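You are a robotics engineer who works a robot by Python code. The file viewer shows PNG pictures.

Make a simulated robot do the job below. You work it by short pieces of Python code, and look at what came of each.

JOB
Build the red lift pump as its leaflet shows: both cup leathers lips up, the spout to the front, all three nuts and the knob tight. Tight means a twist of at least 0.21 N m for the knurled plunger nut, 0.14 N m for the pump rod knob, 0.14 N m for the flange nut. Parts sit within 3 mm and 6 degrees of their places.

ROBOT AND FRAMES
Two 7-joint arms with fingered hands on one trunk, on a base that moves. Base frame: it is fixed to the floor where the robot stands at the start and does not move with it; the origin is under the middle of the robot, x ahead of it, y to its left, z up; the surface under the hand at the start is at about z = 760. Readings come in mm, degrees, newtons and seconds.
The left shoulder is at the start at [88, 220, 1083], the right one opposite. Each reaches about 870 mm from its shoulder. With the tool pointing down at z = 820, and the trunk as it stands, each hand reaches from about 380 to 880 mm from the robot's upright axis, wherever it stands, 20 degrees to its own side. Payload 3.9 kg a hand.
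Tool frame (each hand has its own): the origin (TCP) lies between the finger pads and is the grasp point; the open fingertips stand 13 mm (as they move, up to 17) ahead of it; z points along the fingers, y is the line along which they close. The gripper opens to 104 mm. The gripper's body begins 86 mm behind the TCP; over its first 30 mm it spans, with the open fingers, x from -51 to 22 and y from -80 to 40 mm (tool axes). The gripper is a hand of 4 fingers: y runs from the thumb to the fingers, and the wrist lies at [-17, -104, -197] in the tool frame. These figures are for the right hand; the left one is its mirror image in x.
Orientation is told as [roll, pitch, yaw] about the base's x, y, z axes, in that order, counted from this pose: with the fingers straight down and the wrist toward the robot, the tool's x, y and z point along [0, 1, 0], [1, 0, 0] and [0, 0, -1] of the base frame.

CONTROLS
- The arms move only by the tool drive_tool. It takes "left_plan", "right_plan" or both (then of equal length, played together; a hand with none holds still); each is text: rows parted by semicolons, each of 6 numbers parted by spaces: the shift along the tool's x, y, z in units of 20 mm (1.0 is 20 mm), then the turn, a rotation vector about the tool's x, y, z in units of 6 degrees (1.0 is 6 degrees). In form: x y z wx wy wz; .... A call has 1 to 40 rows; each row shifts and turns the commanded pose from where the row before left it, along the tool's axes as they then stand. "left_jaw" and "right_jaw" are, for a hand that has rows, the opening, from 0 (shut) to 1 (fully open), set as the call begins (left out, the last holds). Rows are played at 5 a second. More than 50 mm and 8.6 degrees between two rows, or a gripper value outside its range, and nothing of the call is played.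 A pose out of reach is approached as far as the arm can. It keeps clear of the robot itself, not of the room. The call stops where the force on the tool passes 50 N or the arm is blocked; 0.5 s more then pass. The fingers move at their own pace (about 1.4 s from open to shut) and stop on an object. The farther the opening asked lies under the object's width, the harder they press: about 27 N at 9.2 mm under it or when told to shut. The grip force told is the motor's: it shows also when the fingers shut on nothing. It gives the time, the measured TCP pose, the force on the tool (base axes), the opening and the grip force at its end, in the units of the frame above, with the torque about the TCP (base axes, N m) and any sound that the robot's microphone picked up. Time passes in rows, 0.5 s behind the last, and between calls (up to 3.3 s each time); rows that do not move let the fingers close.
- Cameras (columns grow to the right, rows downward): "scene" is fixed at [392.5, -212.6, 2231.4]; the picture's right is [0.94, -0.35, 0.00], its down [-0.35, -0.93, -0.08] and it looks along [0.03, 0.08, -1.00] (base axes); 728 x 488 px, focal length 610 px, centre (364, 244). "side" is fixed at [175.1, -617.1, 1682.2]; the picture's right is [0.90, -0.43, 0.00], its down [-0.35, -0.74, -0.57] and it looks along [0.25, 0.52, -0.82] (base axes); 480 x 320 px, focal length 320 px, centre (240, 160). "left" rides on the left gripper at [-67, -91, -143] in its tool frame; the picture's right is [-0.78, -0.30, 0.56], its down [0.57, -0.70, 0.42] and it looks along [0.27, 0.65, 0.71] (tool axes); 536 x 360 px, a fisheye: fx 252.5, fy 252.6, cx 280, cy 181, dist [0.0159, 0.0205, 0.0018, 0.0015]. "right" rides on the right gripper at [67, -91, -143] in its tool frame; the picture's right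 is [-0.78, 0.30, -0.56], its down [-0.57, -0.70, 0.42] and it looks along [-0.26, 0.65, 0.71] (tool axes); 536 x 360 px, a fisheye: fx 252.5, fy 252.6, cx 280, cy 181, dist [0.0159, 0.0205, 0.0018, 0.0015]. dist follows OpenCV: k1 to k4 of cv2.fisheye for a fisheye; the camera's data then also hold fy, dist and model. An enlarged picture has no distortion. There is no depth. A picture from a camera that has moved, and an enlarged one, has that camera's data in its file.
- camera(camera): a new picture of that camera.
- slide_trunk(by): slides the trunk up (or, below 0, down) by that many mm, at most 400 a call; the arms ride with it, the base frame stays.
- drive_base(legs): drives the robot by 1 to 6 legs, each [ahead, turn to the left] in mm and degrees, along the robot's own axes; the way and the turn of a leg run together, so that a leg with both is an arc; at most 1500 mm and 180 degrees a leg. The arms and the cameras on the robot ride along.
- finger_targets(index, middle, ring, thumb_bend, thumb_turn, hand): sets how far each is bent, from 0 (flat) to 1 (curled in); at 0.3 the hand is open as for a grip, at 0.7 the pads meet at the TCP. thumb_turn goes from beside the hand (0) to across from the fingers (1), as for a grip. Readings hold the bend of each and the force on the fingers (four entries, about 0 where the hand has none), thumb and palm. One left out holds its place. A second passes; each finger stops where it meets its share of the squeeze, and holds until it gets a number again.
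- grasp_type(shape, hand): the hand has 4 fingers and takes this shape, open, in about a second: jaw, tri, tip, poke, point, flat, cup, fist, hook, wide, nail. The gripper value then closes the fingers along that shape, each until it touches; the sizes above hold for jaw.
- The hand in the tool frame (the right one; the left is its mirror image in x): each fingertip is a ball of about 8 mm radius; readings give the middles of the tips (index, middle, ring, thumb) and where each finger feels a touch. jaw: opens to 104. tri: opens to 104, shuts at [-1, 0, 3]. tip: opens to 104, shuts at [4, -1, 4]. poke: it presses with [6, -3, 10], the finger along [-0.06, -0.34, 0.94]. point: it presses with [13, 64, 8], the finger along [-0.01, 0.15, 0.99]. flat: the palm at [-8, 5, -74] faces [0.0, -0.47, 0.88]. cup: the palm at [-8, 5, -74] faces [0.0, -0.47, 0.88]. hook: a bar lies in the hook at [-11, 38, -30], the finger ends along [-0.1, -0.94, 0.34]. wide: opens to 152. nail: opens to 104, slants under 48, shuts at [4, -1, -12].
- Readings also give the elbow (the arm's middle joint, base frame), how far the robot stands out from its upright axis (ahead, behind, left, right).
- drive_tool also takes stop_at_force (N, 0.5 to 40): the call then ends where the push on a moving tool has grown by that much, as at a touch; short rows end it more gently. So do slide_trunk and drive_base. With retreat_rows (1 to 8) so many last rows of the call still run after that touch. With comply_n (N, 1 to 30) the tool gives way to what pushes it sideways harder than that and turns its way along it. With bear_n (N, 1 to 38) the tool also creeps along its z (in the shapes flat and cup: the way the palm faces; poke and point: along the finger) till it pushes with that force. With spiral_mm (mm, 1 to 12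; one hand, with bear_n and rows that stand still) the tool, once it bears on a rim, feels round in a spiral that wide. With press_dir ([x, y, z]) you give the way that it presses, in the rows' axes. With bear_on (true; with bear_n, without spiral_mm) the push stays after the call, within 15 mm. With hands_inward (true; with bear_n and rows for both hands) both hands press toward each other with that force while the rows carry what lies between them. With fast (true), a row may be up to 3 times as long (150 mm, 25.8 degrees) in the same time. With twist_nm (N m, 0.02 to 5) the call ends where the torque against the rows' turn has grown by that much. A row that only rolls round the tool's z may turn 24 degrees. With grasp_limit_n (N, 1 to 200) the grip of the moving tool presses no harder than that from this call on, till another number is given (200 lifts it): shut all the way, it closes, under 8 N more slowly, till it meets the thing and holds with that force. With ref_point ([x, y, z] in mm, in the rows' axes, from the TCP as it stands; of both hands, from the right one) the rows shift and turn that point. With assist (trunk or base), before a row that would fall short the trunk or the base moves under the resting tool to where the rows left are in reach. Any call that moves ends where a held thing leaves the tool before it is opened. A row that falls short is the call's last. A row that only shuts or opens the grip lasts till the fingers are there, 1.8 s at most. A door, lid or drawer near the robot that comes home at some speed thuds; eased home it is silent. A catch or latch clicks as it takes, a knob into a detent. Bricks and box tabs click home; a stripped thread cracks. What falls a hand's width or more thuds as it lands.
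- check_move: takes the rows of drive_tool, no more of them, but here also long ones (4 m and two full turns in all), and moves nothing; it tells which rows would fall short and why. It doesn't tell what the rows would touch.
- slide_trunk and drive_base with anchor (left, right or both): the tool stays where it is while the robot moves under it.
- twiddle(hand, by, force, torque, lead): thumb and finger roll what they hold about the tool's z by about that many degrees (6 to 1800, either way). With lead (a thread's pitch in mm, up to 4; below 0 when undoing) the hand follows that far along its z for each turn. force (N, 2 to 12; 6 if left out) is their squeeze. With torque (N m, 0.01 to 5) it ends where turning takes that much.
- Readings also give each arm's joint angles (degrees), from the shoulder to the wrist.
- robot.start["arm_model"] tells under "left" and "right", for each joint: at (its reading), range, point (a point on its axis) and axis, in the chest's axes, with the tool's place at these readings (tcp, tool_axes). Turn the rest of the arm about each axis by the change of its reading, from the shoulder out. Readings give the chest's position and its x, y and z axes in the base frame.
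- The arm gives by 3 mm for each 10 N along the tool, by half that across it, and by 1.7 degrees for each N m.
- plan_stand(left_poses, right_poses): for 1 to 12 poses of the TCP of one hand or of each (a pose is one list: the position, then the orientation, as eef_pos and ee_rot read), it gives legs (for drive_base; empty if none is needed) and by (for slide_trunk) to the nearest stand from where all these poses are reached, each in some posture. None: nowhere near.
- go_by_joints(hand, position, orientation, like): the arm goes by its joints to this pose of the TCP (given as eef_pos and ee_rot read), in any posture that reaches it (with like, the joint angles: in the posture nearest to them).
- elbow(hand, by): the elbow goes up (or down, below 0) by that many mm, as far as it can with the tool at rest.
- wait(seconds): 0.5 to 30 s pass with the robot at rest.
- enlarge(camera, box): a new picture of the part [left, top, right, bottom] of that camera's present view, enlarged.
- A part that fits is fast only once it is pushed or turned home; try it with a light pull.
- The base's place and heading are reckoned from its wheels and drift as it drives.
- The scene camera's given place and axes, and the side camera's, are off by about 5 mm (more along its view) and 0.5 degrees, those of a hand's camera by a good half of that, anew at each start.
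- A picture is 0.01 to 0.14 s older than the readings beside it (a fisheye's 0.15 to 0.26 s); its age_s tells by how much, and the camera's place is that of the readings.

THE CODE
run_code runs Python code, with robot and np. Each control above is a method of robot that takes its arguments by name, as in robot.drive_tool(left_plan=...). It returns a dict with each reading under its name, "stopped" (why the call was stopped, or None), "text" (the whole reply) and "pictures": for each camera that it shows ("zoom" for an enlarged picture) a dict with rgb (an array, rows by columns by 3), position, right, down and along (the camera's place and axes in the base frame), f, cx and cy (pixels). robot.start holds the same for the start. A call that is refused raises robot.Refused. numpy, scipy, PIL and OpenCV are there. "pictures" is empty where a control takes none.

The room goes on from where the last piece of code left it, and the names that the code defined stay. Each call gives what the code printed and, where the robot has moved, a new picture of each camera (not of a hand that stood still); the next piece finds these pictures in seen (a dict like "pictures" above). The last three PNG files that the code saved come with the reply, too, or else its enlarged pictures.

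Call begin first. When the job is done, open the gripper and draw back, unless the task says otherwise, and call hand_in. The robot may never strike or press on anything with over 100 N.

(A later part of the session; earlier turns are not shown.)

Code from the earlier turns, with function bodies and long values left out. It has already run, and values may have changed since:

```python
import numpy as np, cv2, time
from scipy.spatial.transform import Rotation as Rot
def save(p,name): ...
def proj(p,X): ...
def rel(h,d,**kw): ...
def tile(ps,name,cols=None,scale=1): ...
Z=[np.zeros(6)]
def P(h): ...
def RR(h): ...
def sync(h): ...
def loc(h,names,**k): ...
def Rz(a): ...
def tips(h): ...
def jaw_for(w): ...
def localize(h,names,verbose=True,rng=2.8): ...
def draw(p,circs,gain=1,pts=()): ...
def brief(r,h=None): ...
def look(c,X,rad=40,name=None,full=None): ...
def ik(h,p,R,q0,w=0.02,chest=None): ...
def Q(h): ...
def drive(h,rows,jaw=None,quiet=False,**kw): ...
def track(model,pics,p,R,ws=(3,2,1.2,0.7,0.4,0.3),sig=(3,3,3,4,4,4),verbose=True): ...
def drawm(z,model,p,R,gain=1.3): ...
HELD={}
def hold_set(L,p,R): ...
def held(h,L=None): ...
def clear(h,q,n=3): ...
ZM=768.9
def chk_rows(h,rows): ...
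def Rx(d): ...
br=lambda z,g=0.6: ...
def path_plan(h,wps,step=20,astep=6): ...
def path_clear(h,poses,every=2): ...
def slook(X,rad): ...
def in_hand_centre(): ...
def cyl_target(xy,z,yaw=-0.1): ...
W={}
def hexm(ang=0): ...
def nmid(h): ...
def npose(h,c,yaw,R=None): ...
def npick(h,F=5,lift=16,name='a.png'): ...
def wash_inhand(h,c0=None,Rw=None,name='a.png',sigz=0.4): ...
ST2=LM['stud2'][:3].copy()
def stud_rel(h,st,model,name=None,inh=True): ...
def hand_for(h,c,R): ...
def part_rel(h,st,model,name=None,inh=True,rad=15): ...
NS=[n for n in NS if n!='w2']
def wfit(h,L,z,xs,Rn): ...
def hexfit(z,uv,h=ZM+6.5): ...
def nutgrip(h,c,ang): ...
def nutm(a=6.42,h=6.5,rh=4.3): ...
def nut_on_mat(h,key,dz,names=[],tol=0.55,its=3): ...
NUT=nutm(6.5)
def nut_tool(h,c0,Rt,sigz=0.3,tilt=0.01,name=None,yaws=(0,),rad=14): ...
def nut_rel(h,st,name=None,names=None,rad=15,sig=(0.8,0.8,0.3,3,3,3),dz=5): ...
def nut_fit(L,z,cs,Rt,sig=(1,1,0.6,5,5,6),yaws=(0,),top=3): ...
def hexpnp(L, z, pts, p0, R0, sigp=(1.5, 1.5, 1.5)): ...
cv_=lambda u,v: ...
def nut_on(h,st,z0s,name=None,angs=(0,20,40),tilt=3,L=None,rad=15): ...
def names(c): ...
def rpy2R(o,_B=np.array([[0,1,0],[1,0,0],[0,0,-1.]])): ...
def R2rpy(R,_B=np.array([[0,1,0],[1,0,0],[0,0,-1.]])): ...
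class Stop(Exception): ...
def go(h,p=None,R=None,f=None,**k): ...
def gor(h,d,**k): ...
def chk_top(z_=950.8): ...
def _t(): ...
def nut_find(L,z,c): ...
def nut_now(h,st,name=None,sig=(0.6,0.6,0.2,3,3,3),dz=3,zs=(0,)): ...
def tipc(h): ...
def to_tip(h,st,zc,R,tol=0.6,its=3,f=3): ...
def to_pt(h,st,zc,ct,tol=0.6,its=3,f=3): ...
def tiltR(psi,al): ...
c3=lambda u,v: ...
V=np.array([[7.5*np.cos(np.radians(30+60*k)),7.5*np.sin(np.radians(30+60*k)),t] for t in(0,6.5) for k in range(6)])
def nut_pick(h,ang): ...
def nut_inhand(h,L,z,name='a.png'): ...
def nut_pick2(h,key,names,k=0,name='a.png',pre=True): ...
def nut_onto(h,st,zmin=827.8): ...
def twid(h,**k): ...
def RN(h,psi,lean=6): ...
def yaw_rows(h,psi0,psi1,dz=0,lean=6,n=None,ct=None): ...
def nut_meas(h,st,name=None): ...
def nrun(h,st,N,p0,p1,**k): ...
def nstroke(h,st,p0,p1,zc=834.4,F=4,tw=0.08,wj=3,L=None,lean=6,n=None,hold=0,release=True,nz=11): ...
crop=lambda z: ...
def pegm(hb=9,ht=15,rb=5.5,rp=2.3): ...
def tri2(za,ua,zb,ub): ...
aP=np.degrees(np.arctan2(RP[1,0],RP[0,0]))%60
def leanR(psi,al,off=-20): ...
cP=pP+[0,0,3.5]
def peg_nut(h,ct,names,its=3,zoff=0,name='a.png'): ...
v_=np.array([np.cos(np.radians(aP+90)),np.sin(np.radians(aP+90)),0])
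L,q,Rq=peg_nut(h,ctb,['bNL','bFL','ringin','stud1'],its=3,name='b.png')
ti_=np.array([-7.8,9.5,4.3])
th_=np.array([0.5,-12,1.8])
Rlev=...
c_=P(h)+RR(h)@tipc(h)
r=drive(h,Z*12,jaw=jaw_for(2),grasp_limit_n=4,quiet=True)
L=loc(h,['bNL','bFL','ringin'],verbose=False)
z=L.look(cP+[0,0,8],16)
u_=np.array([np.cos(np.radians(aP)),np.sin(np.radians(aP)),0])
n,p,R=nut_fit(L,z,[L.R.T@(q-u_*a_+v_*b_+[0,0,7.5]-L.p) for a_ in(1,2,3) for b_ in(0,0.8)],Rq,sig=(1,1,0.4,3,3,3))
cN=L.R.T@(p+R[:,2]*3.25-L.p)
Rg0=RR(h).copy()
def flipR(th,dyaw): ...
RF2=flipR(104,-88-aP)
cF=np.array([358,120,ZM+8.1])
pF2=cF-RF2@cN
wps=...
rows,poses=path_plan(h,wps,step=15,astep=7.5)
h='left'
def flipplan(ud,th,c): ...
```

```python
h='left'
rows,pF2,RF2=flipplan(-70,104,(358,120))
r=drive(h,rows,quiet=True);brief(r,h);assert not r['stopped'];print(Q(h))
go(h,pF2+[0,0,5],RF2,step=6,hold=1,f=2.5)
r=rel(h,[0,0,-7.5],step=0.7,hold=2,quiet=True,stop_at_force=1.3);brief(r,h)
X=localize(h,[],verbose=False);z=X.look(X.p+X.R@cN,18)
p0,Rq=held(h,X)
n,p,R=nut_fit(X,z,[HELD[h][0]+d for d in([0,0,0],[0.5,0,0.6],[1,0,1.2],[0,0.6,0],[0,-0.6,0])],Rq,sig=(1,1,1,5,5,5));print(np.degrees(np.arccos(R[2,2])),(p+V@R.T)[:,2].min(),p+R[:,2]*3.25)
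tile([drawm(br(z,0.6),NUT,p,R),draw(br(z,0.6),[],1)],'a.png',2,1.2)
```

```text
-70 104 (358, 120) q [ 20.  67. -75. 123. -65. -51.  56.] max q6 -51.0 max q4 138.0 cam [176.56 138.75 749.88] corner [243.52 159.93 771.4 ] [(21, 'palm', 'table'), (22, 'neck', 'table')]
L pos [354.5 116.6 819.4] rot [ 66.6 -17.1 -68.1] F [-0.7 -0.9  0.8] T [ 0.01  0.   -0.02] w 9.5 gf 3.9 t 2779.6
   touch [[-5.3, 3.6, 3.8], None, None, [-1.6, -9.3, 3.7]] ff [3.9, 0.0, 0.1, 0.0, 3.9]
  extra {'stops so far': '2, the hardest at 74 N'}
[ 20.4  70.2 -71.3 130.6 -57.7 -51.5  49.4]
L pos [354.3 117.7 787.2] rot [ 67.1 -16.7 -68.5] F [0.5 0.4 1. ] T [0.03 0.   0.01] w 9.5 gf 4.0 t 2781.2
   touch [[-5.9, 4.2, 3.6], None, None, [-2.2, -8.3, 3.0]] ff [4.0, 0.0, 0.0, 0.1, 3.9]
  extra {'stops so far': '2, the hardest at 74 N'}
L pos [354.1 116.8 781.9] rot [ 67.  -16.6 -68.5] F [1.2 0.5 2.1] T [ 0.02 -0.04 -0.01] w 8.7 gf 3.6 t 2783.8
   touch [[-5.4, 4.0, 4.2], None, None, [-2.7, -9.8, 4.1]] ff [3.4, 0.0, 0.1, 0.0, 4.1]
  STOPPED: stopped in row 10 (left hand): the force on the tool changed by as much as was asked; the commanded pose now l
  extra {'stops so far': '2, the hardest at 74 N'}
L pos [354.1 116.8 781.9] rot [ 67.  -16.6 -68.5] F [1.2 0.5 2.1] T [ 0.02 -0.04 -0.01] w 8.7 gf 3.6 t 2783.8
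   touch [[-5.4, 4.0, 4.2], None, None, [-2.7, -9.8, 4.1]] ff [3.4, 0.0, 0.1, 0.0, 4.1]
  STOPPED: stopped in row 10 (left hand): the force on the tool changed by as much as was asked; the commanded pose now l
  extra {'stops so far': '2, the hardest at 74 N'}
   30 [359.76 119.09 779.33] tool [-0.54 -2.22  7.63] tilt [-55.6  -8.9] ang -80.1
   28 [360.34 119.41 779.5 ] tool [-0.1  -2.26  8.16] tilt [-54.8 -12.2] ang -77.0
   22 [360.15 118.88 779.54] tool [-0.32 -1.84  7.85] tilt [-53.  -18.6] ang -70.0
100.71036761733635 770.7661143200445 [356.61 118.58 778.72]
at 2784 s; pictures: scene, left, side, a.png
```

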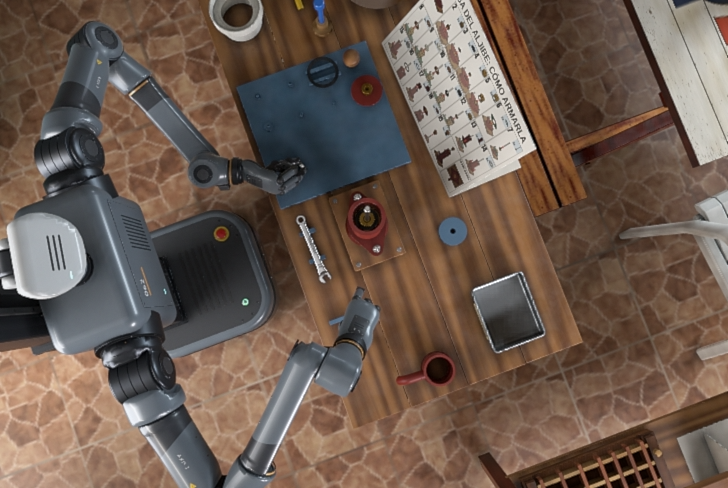

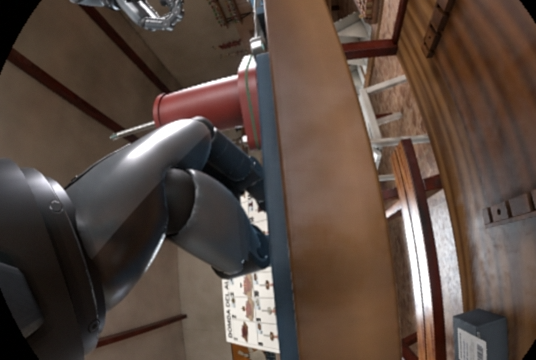

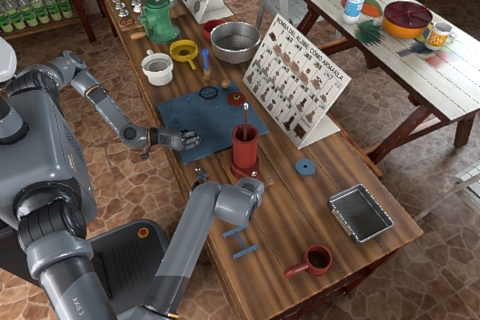

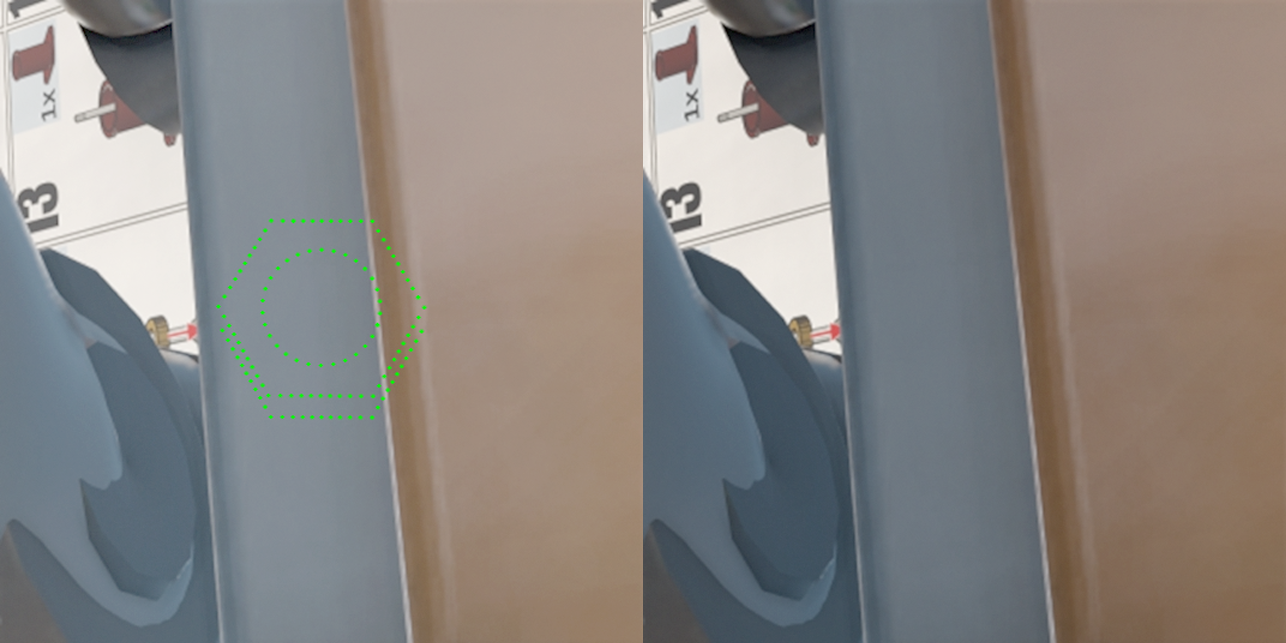

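```python
zs=slook([357,118,778],14);zd=look('side',np.array([357,118,778.]),22)
tile([draw(br(zs,0.6),[],1),draw(br(zd,0.6),[],1)],'a.png',2,1.1)
print(proj(zs,np.array([356.6,118.6,778.])))
```

```text
[361.68 226.14]
at 2784 s; pictures: a.png
```

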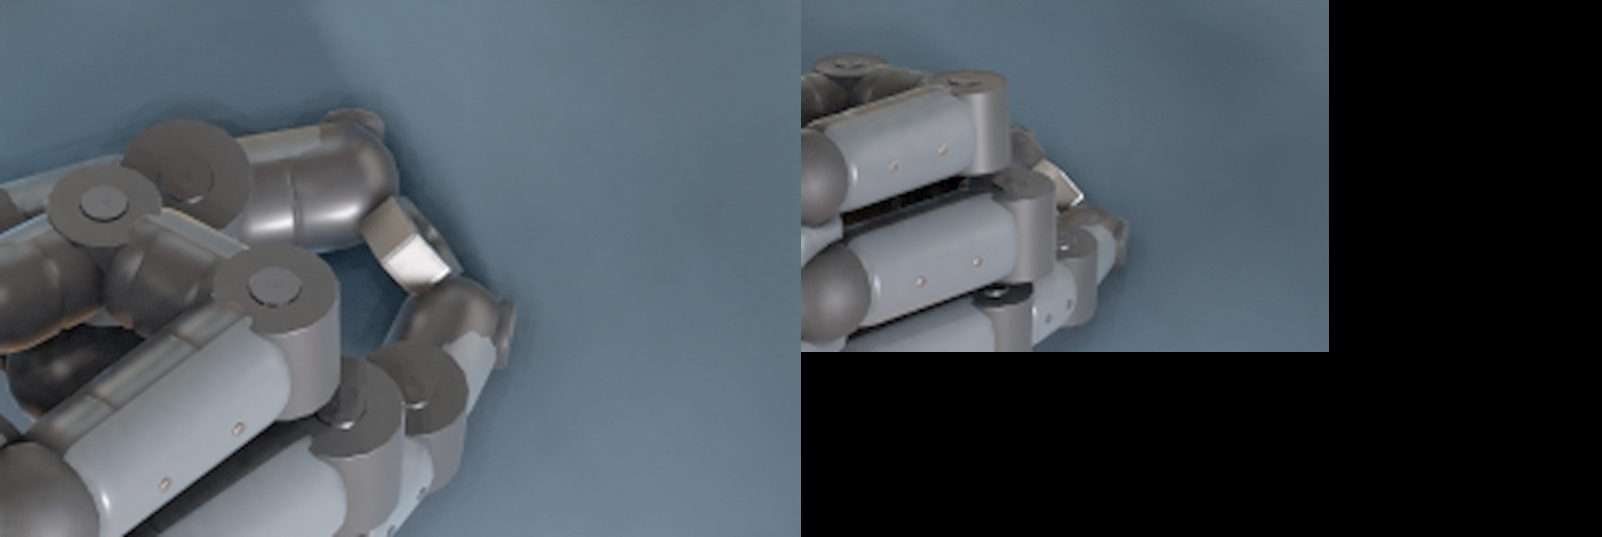

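```python
h='left'
bk_=-np.array([np.cos(np.radians(20)),np.sin(np.radians(20)),0])
r=rel(h,bk_*2.0,step=1,hold=1,quiet=True,stop_at_force=4);brief(r,h)
zs0=slook([357,118,778],14)
r=drive(h,Z*5,jaw=jaw_for(30),grasp_limit_n=200,quiet=True);brief(r,h)
zs=slook([357,118,778],14)
tile([draw(br(zs0,0.6),[],1),draw(br(zs,0.6),[],1)],'a.png',2,1.1)
```

```text
L pos [353.4 116.2 782.3] rot [ 67.1 -16.7 -68.5] F [1.  0.5 1.8] T [ 0.03 -0.01 -0.01] w 8.8 gf 3.1 t 2785.2
   touch [[-7.0, 4.8, 5.5], None, None, [-2.5, -11.0, 6.1]] ff [4.0, 0.0, 0.0, 0.0, 4.6]
  extra {'stops so far': '2, the hardest at 74 N'}
L pos [351.4 114.4 786.1] rot [ 67.4 -16.5 -68.8] F [ 0.93 -1.26  4.99] T [0.2  0.02 0.  ] w 31.8 gf 0.2 t 2788.0
   touch [None, None, None, [-3.4, -31.2, 12.8]] ff [0.0, 0.0, 0.1, 0.0, 8.5]
  extra {'stops so far': '2, the hardest at 74 N'}
at 2789 s; pictures: scene, left, side, a.png
```

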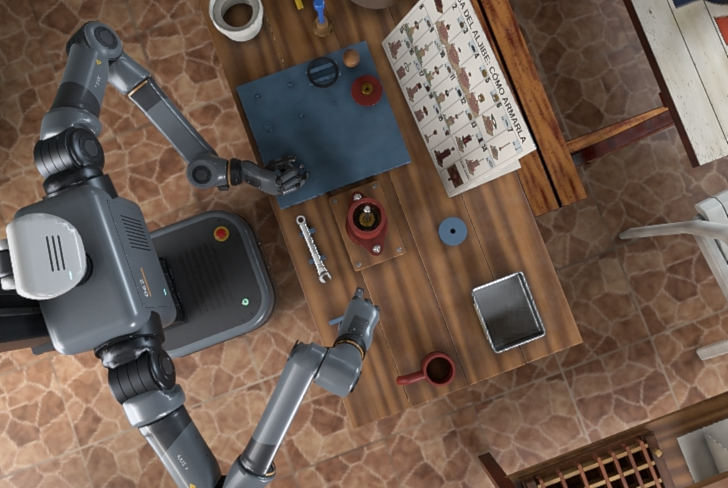

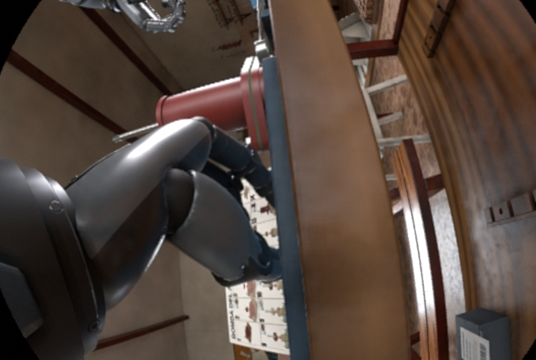

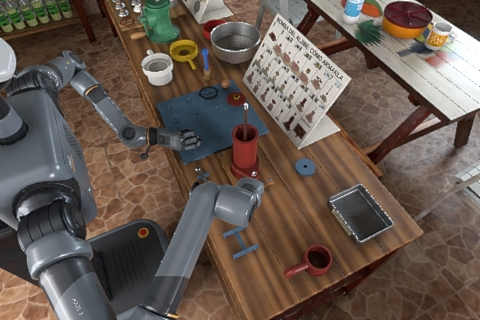

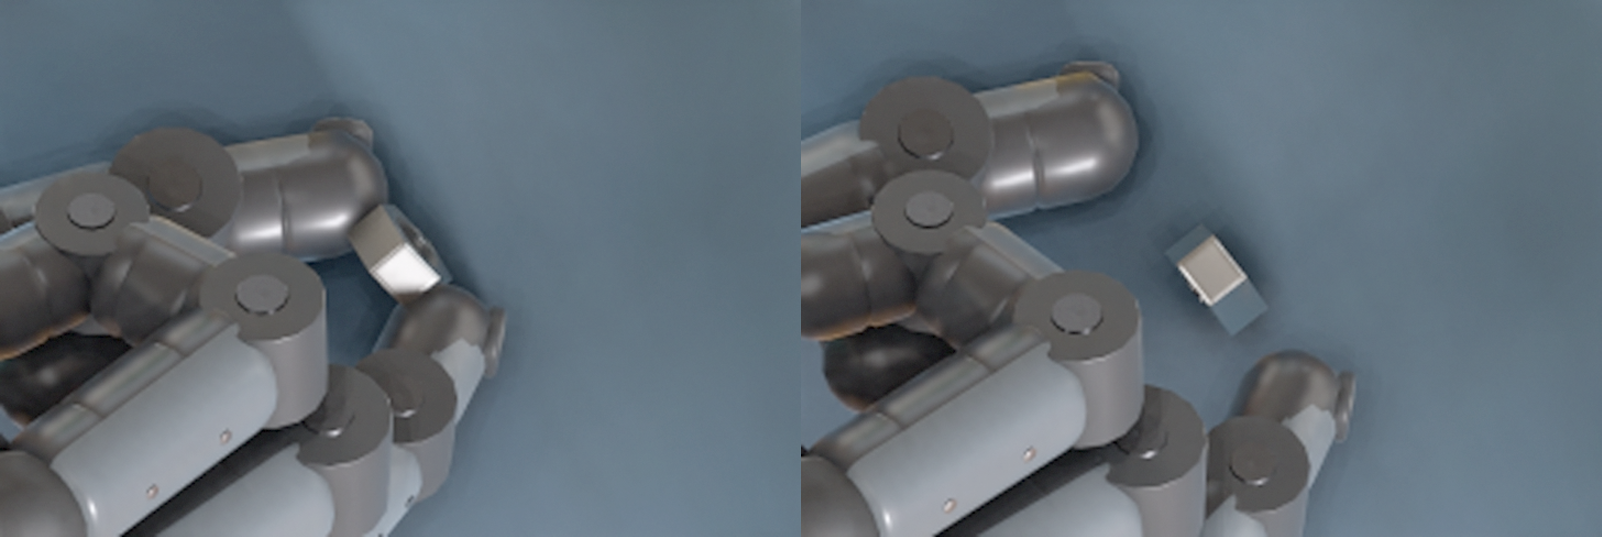

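```python
h='left';sync(h)
gor(h,[0,0,40],step=5,f=8)
rows,poses=path_plan(h,[(P(h)+[25,0,20],flipR(70,-70-aP+8)),([410,140,850],flipR(40,-70-aP+35)),([410,150,850],rpy2R([0,0,0]))],step=15,astep=7.5)
r=drive(h,rows,jaw=jaw_for(55),quiet=True);brief(r,h);assert not r['stopped'];print(Q(h))
L=loc(h,['bFL','bNL','stud1'],verbose=False);c=np.array([357.5,116.5,775.4]);zn=L.look(c,16)
res=[]
for yw in(5,15,25,35):
  for d in([0,0],[1.5,0],[-1.5,0],[0,1.5],[0,-1.5]):
    ax=-np.array([np.cos(np.radians(yw)),np.sin(np.radians(yw)),0]);Rq=np.c_[[0,0,1.],np.cross(ax,[0,0,1.]),ax]
    p,R=track(NUT,[zn],c+np.r_[d,0]-ax*3.25,Rq,sig=(2,2,0.2,0.01,0.01,8),ws=(1.5,0.9,0.5,0.3),verbose=False);res.append((LASTINL,p,R))
res.sort(key=lambda x:-x[0]);n_,pS,RS=res[0];cS=pS+RS[:,2]*3.25;print(n_,cS,RS[:,2],L.n)
save(drawm(br(zn,0.6),NUT,pS,RS),'a.png')
```

```text
L pos [353.7 115.5 820.4] rot [ 67.1 -16.7 -68.5] F [ 0.2 -0.6 -0.3] T [ 0.02 -0.01  0.02] w 29.8 gf 0.1 t 2790.5
  extra {'stops so far': '2, the hardest at 74 N'}
L pos [410.3 150.  851.8] rot [ 0.2 -0.2  0.4] F [-0.1 -0.4  0.6] T [0.   0.01 0.  ] w 51.7 gf 0.1 t 2793.8
  extra {'stops so far': '2, the hardest at 74 N'}
[ 44.7  68.2 -53.1 132.2  39.6 -78.8  73.7]
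113 [357.36 114.25 775.11] [-0.95 -0.32 -0.  ] ['bFL', 'bNL', 'stud1']
at 2794 s; pictures: scene, left, side, a.png
```

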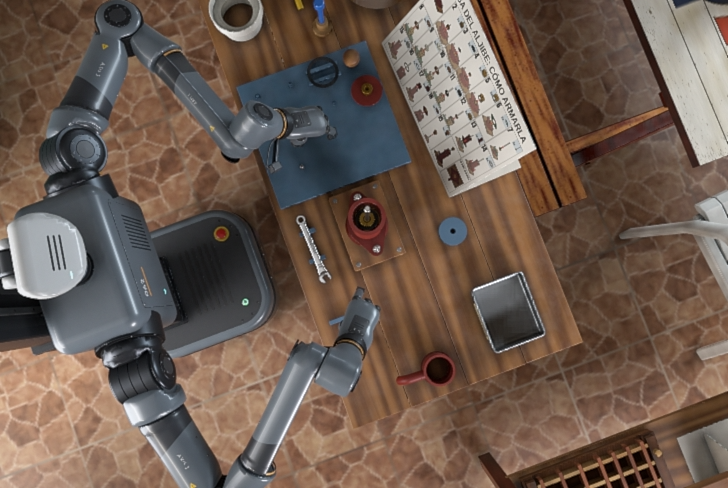

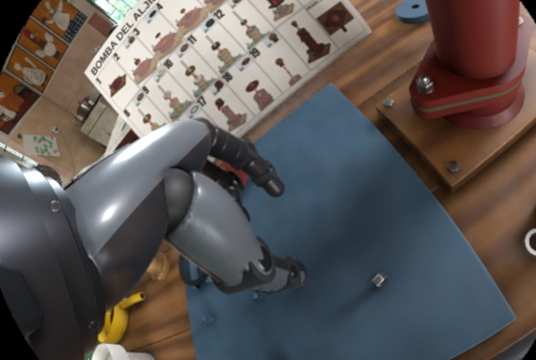

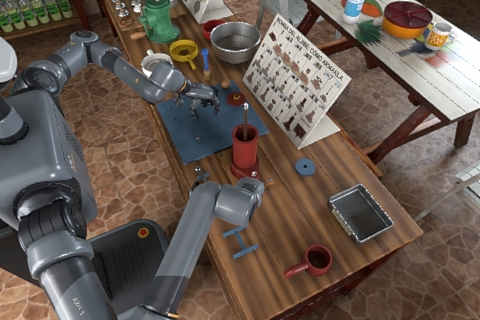

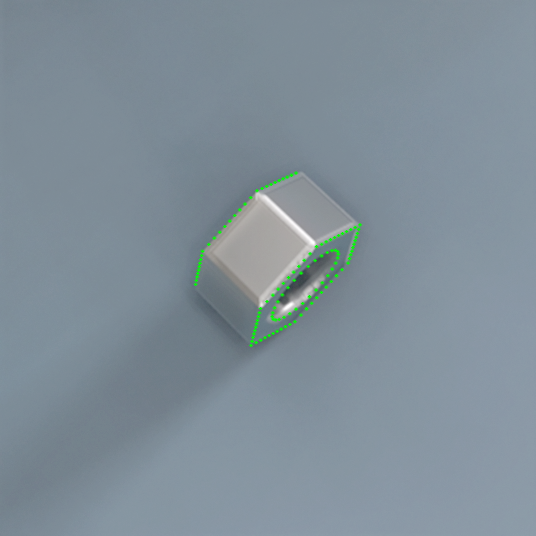

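```python
h='left'
u=-RS[:,2];ti=tips(h);print(ti[[0,3]].tolist())
Rt_=rpy2R([0,0,-5])
tgt=cS+u*(3.25+6+5);tgt[2]=ZM+13.3
pt=tgt-Rt_@ti[0]
q,e=ik(h,pt-u*16,Rt_,Q(h));print(q,e)
go(h,pt+[0,0,45],Rt_,step=15,hold=1)
go(h,pt,Rt_,step=8,hold=2,f=3)
L=loc(h,['bFL','bNL'],verbose=False);ix=L.p+L.R@tips(h)[0];print('index',ix,'want',tgt)
gor(h,tgt-ix,step=2,f=2.5)
gor(h,-u*14.5+[0,0,0.5],step=1.5,hold=3,f=2.5)
gor(h,[4,1,30],step=10,hold=1)
L=loc(h,['bFL','bNL'],verbose=False);z=L.look(cS-u*9,20)
pN,aN=nut_find(L,z,cS-u*9.7)
save(drawm(br(z,0.6),NUT,pN,Rz(aN)),'a.png')
```

```text
[[-10.4, 34.0, 4.8], [-0.2, -35.9, 2.8]]
[ 21.39  61.04 -50.06 142.    18.9  -81.62  69.66] 0.03619574206338827
L pos [336.7 133.1 832.5] rot [-0.1  0.  -5. ] F [ 0.1 -0.1  0.1] T [0.01 0.01 0.02] w 51.7 gf 0.0 t 2796.0
  extra {'stops so far': '2, the hardest at 74 N'}
L pos [335.8 133.5 789.9] rot [ 0.  0. -5.] F [-0.11 -0.34  0.12] T [-0.01  0.    0.  ] w 51.7 gf 0.0 t 2798.3
  extra {'stops so far': '2, the hardest at 74 N'}
index [370.02 120.36 784.31] want [370.88 118.76 782.2 ]
L pos [339.6 131.3 786.6] rot [-0.1  0.  -5. ] F [0.6 0.4 0.6] T [ 0.04 -0.01 -0.04] w 51.7 gf 0.0 t 2799.6
  extra {'stops so far': '2, the hardest at 74 N'}
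L pos [325.1 125.5 787. ] rot [-0.1  0.  -5. ] F [ 0.    0.07 -0.07] T [ 0.02 -0.01 -0.02] w 51.7 gf 0.2 t 2802.3
  extra {'stops so far': '2, the hardest at 74 N'}
L pos [328.4 127.  816.4] rot [-0.1 -0.1 -5. ] F [-0.2  0.8 -0.4] T [-0.05  0.05 -0.04] w 51.7 gf 0.0 t 2803.5
  extra {'stops so far': '2, the hardest at 74 N'}
103 [345.9  110.78 769.  ] 18.040297546822273
at 2804 s; pictures: scene, left, side, a.png
```

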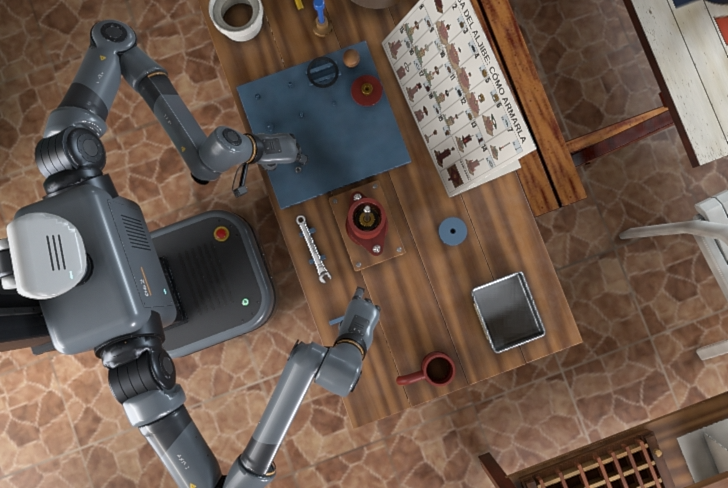

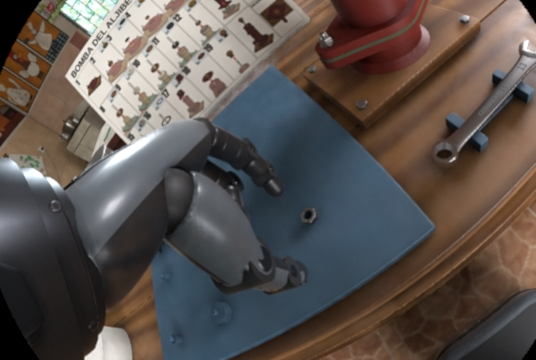

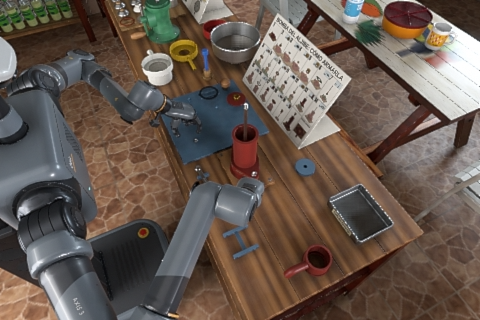

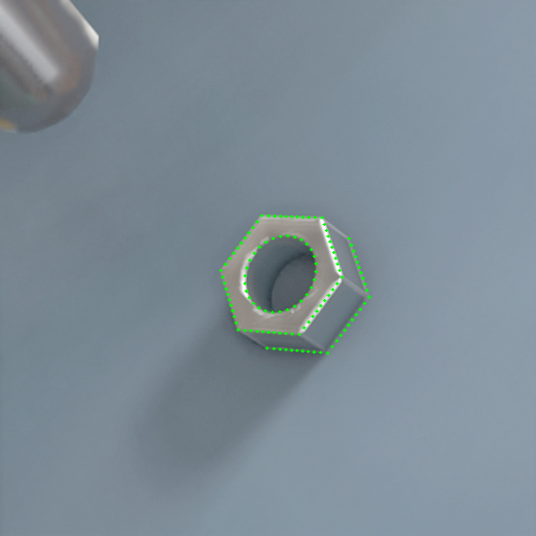

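```python
W['n2']=np.r_[pN[:2],ZM];W['n2R']=Rz(aN)
go('left',[380,230,900],rpy2R([0,0,15]),step=20)
go('left',[400,470,1010],rpy2R([0,0,25]),step=25)
h='right'
Rg=rpy2R([0,0,aN+60-8]);pg=W['n2']-Rg@np.array([3.4,-2.8,0.2])
wps=[([320,-130,900],rpy2R([0,0,70])),([325,40,860],Rg),(pg+[0,0,45],Rg)]
rows,poses=path_plan(h,wps);path_clear(h,poses+[(pg,Rg)],4)
r=drive(h,rows,jaw=jaw_for(24),grasp_limit_n=200,quiet=True);brief(r,h);assert not r['stopped']
p,R=nut_pick2(h,'n2',['bFL','bNL','ringin'],k=1)
```

```text
L pos [379.9 230.1 899.5] rot [ 0.2  0.3 14.8] F [0.1 0.1 0.1] T [-0.03  0.01 -0.03] w 51.7 gf 0.0 t 2806.0
  extra {'stops so far': '2, the hardest at 74 N'}
L pos [ 400.5  470.2 1010.3] rot [ 0.1  0.2 24.9] F [ 0.  -0.1  0.2] T [ 0.    0.02 -0.01] w 51.7 gf 0.1 t 2808.7
  extra {'stops so far': '2, the hardest at 74 N'}
0 [  9.  81.  -2. 132.  90. -65.  -3.] 0.0 [(111, 'palm', 'cyl'), (141, 'palm', 'rod')]
4 [ 22.  75. -13. 136.  91. -69.  -6.] 0.0 [(65, 'palm', 'cyl'), (92, 'palm', 'rod')]
8 [ 34.  64. -27. 137.  83. -71.  -2.] 0.0 [(44, 'palm', 'cyl'), (73, 'palm', 'rod')]
12 [ 42.  52. -41. 133.  70. -72.   7.] 0.0 [(54, 'palm', 'cyl'), (68, 'neck', 'cyl')]
16 [ 48.  40. -51. 126.  60. -72.  12.] 0.0 [(64, 'neck', 'cyl'), (72, 'palm', 'cyl')]
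20 [ 52.  30. -58. 113.  54. -68.  13.] 0.0 [(69, 'wrist', 'cyl'), (72, 'neck', 'cyl')]
21 [ 48.  29. -61. 110.  51. -63.  11.] 0.0 [(52, 'palm', 'table'), (55, 'wrist', 'cyl')]
R pos [350.4 112.4 812.4] rot [-0.1  0.4 70.3] F [-0.3 -0.2 -0.3] T [-0.05 -0.02  0.01] w 24.6 gf 0.1 t 2813.4
  extra {'stops so far': '2, the hardest at 74 N'}
R pos [350.2 111.  804.3] rot [-0.1 -0.2 70.3] F [-0.5 -0.7  0.1] T [0.   0.   0.03] w 24.6 gf 0.1 t 2814.0
  extra {'stops so far': '2, the hardest at 74 N'}
R pos [350.5 113.7 772.6] rot [-0.1 -0.1 70.3] F [ 0.06  0.34 -0.06] T [-0.02 -0.02  0.01] w 24.6 gf 0.0 t 2815.9
  extra {'stops so far': '2, the hardest at 74 N'}
  nut [346.35 111.38 768.93] 93 err [ 0.13 -0.23 -3.86] ['bFL', 'ringin']
R pos [348.6 112.3 768.3] rot [-0.1 -0.2 70.3] F [ 0.07  0.36 -0.29] T [ 0.   -0.01  0.01] w 24.6 gf 0.1 t 2817.2
  extra {'stops so far': '2, the hardest at 74 N'}
  nut [346.68 111.34 768.86] 105 err [ 1.12  0.21 -0.21] ['bFL', 'ringin']
R pos [350.6 112.  767.1] rot [-0.1 -0.1 70.2] F [-0.03  0.    0.18] T [ 0.   -0.01 -0.01] w 24.6 gf 0.1 t 2818.5
  extra {'stops so far': '2, the hardest at 74 N'}
  nut [346.35 110.98 768.58] 108 err [-0.53 -0.71  0.24] ['bFL']
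R pos [349.8 111.7 769.8] rot [-0.1 -0.1 70.2] F [ 0.    0.12 -0.03] T [-0.03  0.02  0.01] w 24.6 gf 0.0 t 2819.8
  extra {'stops so far': '2, the hardest at 74 N'}
  nut [346.52 111.37 768.71] 103 err [-0.21  0.22 -0.71] ['bFL', 'ringin']
R pos [350.7 112.5 767.1] rot [-0.1 -0.1 70.2] F [0.17 0.01 0.23] T [-0.04  0.    0.  ] w 24.6 gf 0.1 t 2821.2
  extra {'stops so far': '2, the hardest at 74 N'}
  nut [346.38 111.66 768.95] 100 err [-0.11  0.14  0.21] ['bFL', 'ringin']
R pos [350.5 112.2 769.1] rot [-0.1 -0.2 70.2] F [-0.14  0.19  1.46] T [ 0.01  0.04 -0.01] w 6.4 gf 3.5 t 2824.8
   touch [[4.6, 3.2, -6.2], None, None, [4.1, -9.4, -5.9]] ff [4.0, 0.1, 0.1, 0.0, 3.4]
  extra {'stops so far': '2, the hardest at 74 N'}
R pos [350.6 112.9 773.2] rot [-0.1 -0.1 70.2] F [ 0.45  0.11 -0.12] T [-0.05 -0.02 -0.02] w 5.9 gf 2.7 t 2825.7
   touch [[3.3, 3.5, -4.6], None, None, [3.8, -10.3, -5.0]] ff [2.9, 0.0, 0.0, 0.0, 2.9]
  extra {'stops so far': '2, the hardest at 74 N'}
   w 5.9 [[4.1, 2.7, -4.5], None, None, [3.8, -10.2, -5.2]]
   w 5.9 [[4.8, 3.9, -5.9], None, None, [4.0, -9.8, -4.8]]
   84 [347.73 110.46 770.85] tool [ 3.12 -2.85  2.37] tilt [-4.2  5.1] ang 76.7
   83 [346.81 109.91 772.04] tool [ 3.8  -3.68  1.19] tilt [0.8 2.4] ang 80.9
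   82 [347.02 110.26 771.67] tool [ 3.71 -3.28  1.55] tilt [ 2.4 -2.9] ang 82.1
at 2829 s; pictures: scene, right, left, side, b.png, a.png
```

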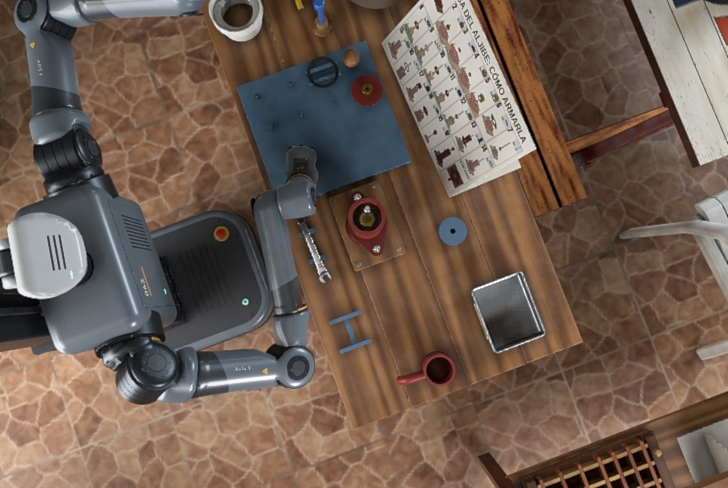

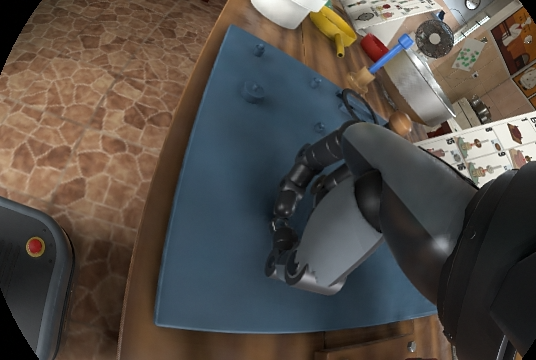

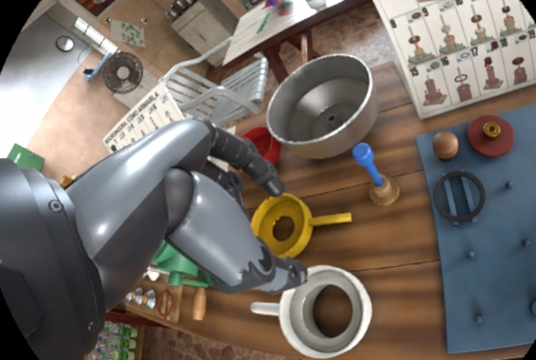

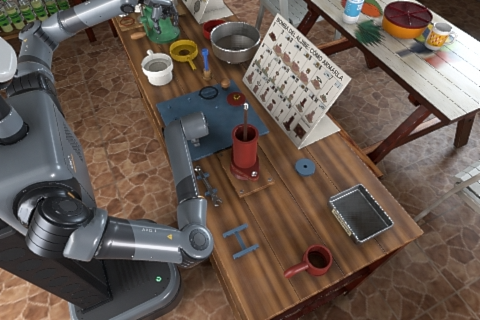

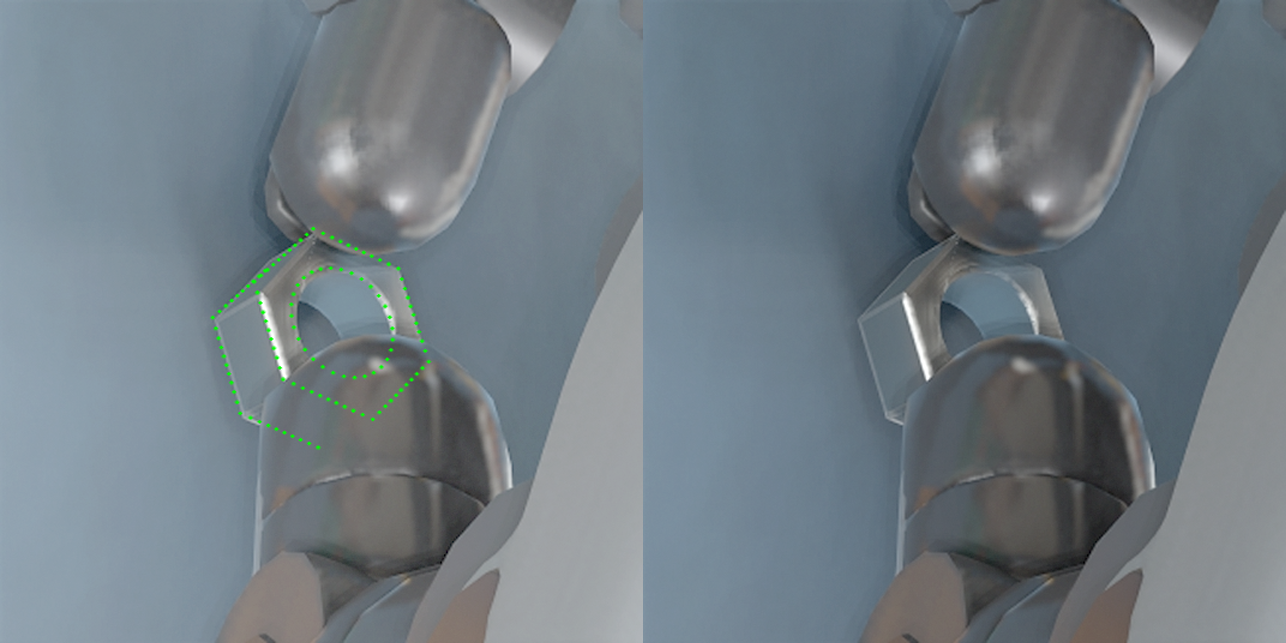

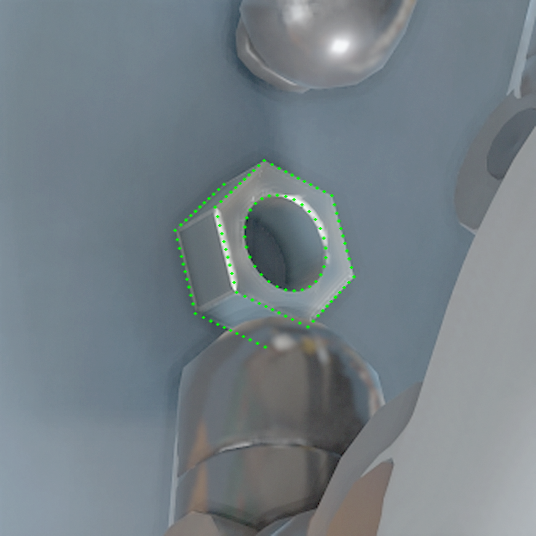

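```python
h='right'
R2=Rx(2.5)@rpy2R([0,0,0])
HELD[h]=(np.array([3.55,-3.3,1.6]),RR(h).T@Rz(80))
ph=hand_for(h,ST2+[0,0,6],R2)
wps=[(P(h)+[-3,-3,35],Rg),([328,20,822],rpy2R([0,0,62])),([322,-130,826],rpy2R([0,0,62])),([370,-220,832],rpy2R([0,0,30])),(ph+[-10,-60,2],R2),(ph+[0,-18,2],R2)]
rows,poses=path_plan(h,wps,step=20)
q=Q(h);m=1e9
for pp_,RR_ in poses[:-3]:
    q,e=ik(h,pp_,RR_,q);m=min(m,clear(h,q,1)[0][0])
print(len(rows),m);assert m>25
r=drive(h,rows,quiet=True);brief(r,h);assert not r['stopped']
go(h,ph,R2,step=8,hold=1,f=2.5)
L=loc(h,[n for n in NS if n!='stud2'],verbose=False);z=L.look(ST2+[0,0,8],15);print(L.n)
p,R=nut_inhand(h,L,z,name='c.png');print(p-ST2)
HELD[h]=(0.5*(HELD[h][0]+np.array([3.55,-3.3,1.6])),HELD[h][1])
L,p,R,ims=nut_onto(h,ST2)
```

```text
30 34
R pos [ 456.8 -160.   845.3] rot [2.1 0.1 0. ] F [ 0.7 -1.3  0.3] T [ 0.02 -0.01  0.01] w 5.8 gf 3.2 t 2835.6
   touch [[2.6, 2.9, -5.0], None, None, [2.1, -10.5, -5.0]] ff [2.6, 0.0, 0.1, 0.0, 2.6]
  extra {'stops so far': '2, the hardest at 74 N'}
R pos [ 456.4 -141.1  844.3] rot [ 2.5 -0.2 -0.1] F [-0.3  0.  -0.5] T [0.01 0.   0.04] w 5.8 gf 2.9 t 2836.7
   touch [[2.5, 3.5, -5.1], None, None, [2.7, -9.8, -5.1]] ff [2.6, 0.1, 0.0, 0.0, 2.6]
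  extra {'stops so far': '2, the hardest at 74 N'}
['stud1', 'bNL', 'bFL', 'bNR', 'bFR']
   95 [ 453.36 -139.02  842.74] tool [ 2.84 -2.96  2.48] tilt [0.8 0.2] ang 9.7
   94 [ 452.29 -138.43  844.18] tool [ 3.49 -4.03  1.07] tilt [ 2.8 -0.8] ang 9.6
   92 [ 452.32 -138.42  844.1 ] tool [ 3.5  -3.99  1.14] tilt [ 4.3 -3.8] ang 10.3
[-1.61 -1.13  6.01]
   99 [ 453.09 -138.87  843.15] tool [ 3.02 -3.22  2.09] tilt [0.9 0.1] ang 9.9
  err [-1.88 -0.98  6.42] by held [-1.79 -0.8   6.48] hand [ 456.31 -141.97  845.12] ['stud1', 'bNL', 'bFL', 'bNR', 'bFR']
R pos [ 458.4 -140.7  838.9] rot [ 2.6 -0.1  0. ] F [0.3 0.4 0.2] T [-0.02  0.    0.04] w 5.8 gf 3.0 t 2838.2
   touch [[3.0, 2.7, -5.5], None, None, [2.7, -10.0, -4.8]] ff [2.7, 0.0, 0.1, 0.1, 2.7]
  extra {'stops so far': '2, the hardest at 74 N'}
   99 [ 454.8  -138.07  837.75] tool [ 3.03 -3.21  2.09] tilt [ 0.5 -0.1] ang 9.8
  err [-0.18 -0.18  1.01] by held [-0.1  -0.02  1.07] hand [ 457.99 -141.2   839.71] ['stud1', 'bFL', 'bNR']
R pos [ 457.5 -140.3  837.1] rot [ 2.6 -0.1 -0.1] F [ 0.2  0.1 -0.2] T [0.02 0.   0.  ] w 5.8 gf 3.3 t 2840.1
   touch [[3.2, 3.1, -4.9], None, None, [1.4, -9.4, -4.8]] ff [2.8, 0.0, 0.0, 0.1, 2.6]
  extra {'stops so far': '2, the hardest at 74 N'}
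   98 [ 454.62 -137.75  834.57] tool [ 2.99 -3.24  2.07] tilt [0.6 0.2] ang 9.7
  err [-0.36  0.14 -2.17] by held [-0.25  0.34 -2.13] hand [ 457.85 -140.83  836.51] ['stud1', 'bNL', 'bFL', 'bNR']
R pos [ 458.3 -140.2  832.6] rot [ 2.6 -0.1  0. ] F [ 0.2 -0.7  0. ] T [-0.02 -0.01 -0.01] w 5.8 gf 2.8 t 2842.8
   touch [[2.8, 2.4, -4.6], None, None, [0.9, -10.0, -4.4]] ff [2.8, 0.1, 0.0, 0.0, 3.0]
  STOPPED: stopped in row 9 (right hand): the force on the tool changed by as much as was asked; the commanded pose now l
  extra {'stops so far': '2, the hardest at 74 N'}
R pos [ 458.3 -140.2  832.6] rot [ 2.6 -0.1  0. ] F [ 0.2 -0.7  0. ] T [-0.02 -0.01 -0.01] w 5.8 gf 2.8 t 2842.8
   touch [[2.8, 2.4, -4.6], None, None, [0.9, -10.0, -4.4]] ff [2.8, 0.1, 0.0, 0.0, 3.0]
  STOPPED: stopped in row 9 (right hand): the force on the tool changed by as much as was asked; the commanded pose now l
  extra {'stops so far': '2, the hardest at 74 N'}
   97 [ 455.05 -138.05  829.85] tool [ 2.53 -3.33  2.18] tilt [-1.7  1. ] ang 10.0
   90 [ 454.98 -138.02  829.82] tool [ 2.55 -3.4   2.21] tilt [0.2 0.2] ang 9.7
at 2843 s; pictures: scene, right, side, c.png, b.png, a.png
```

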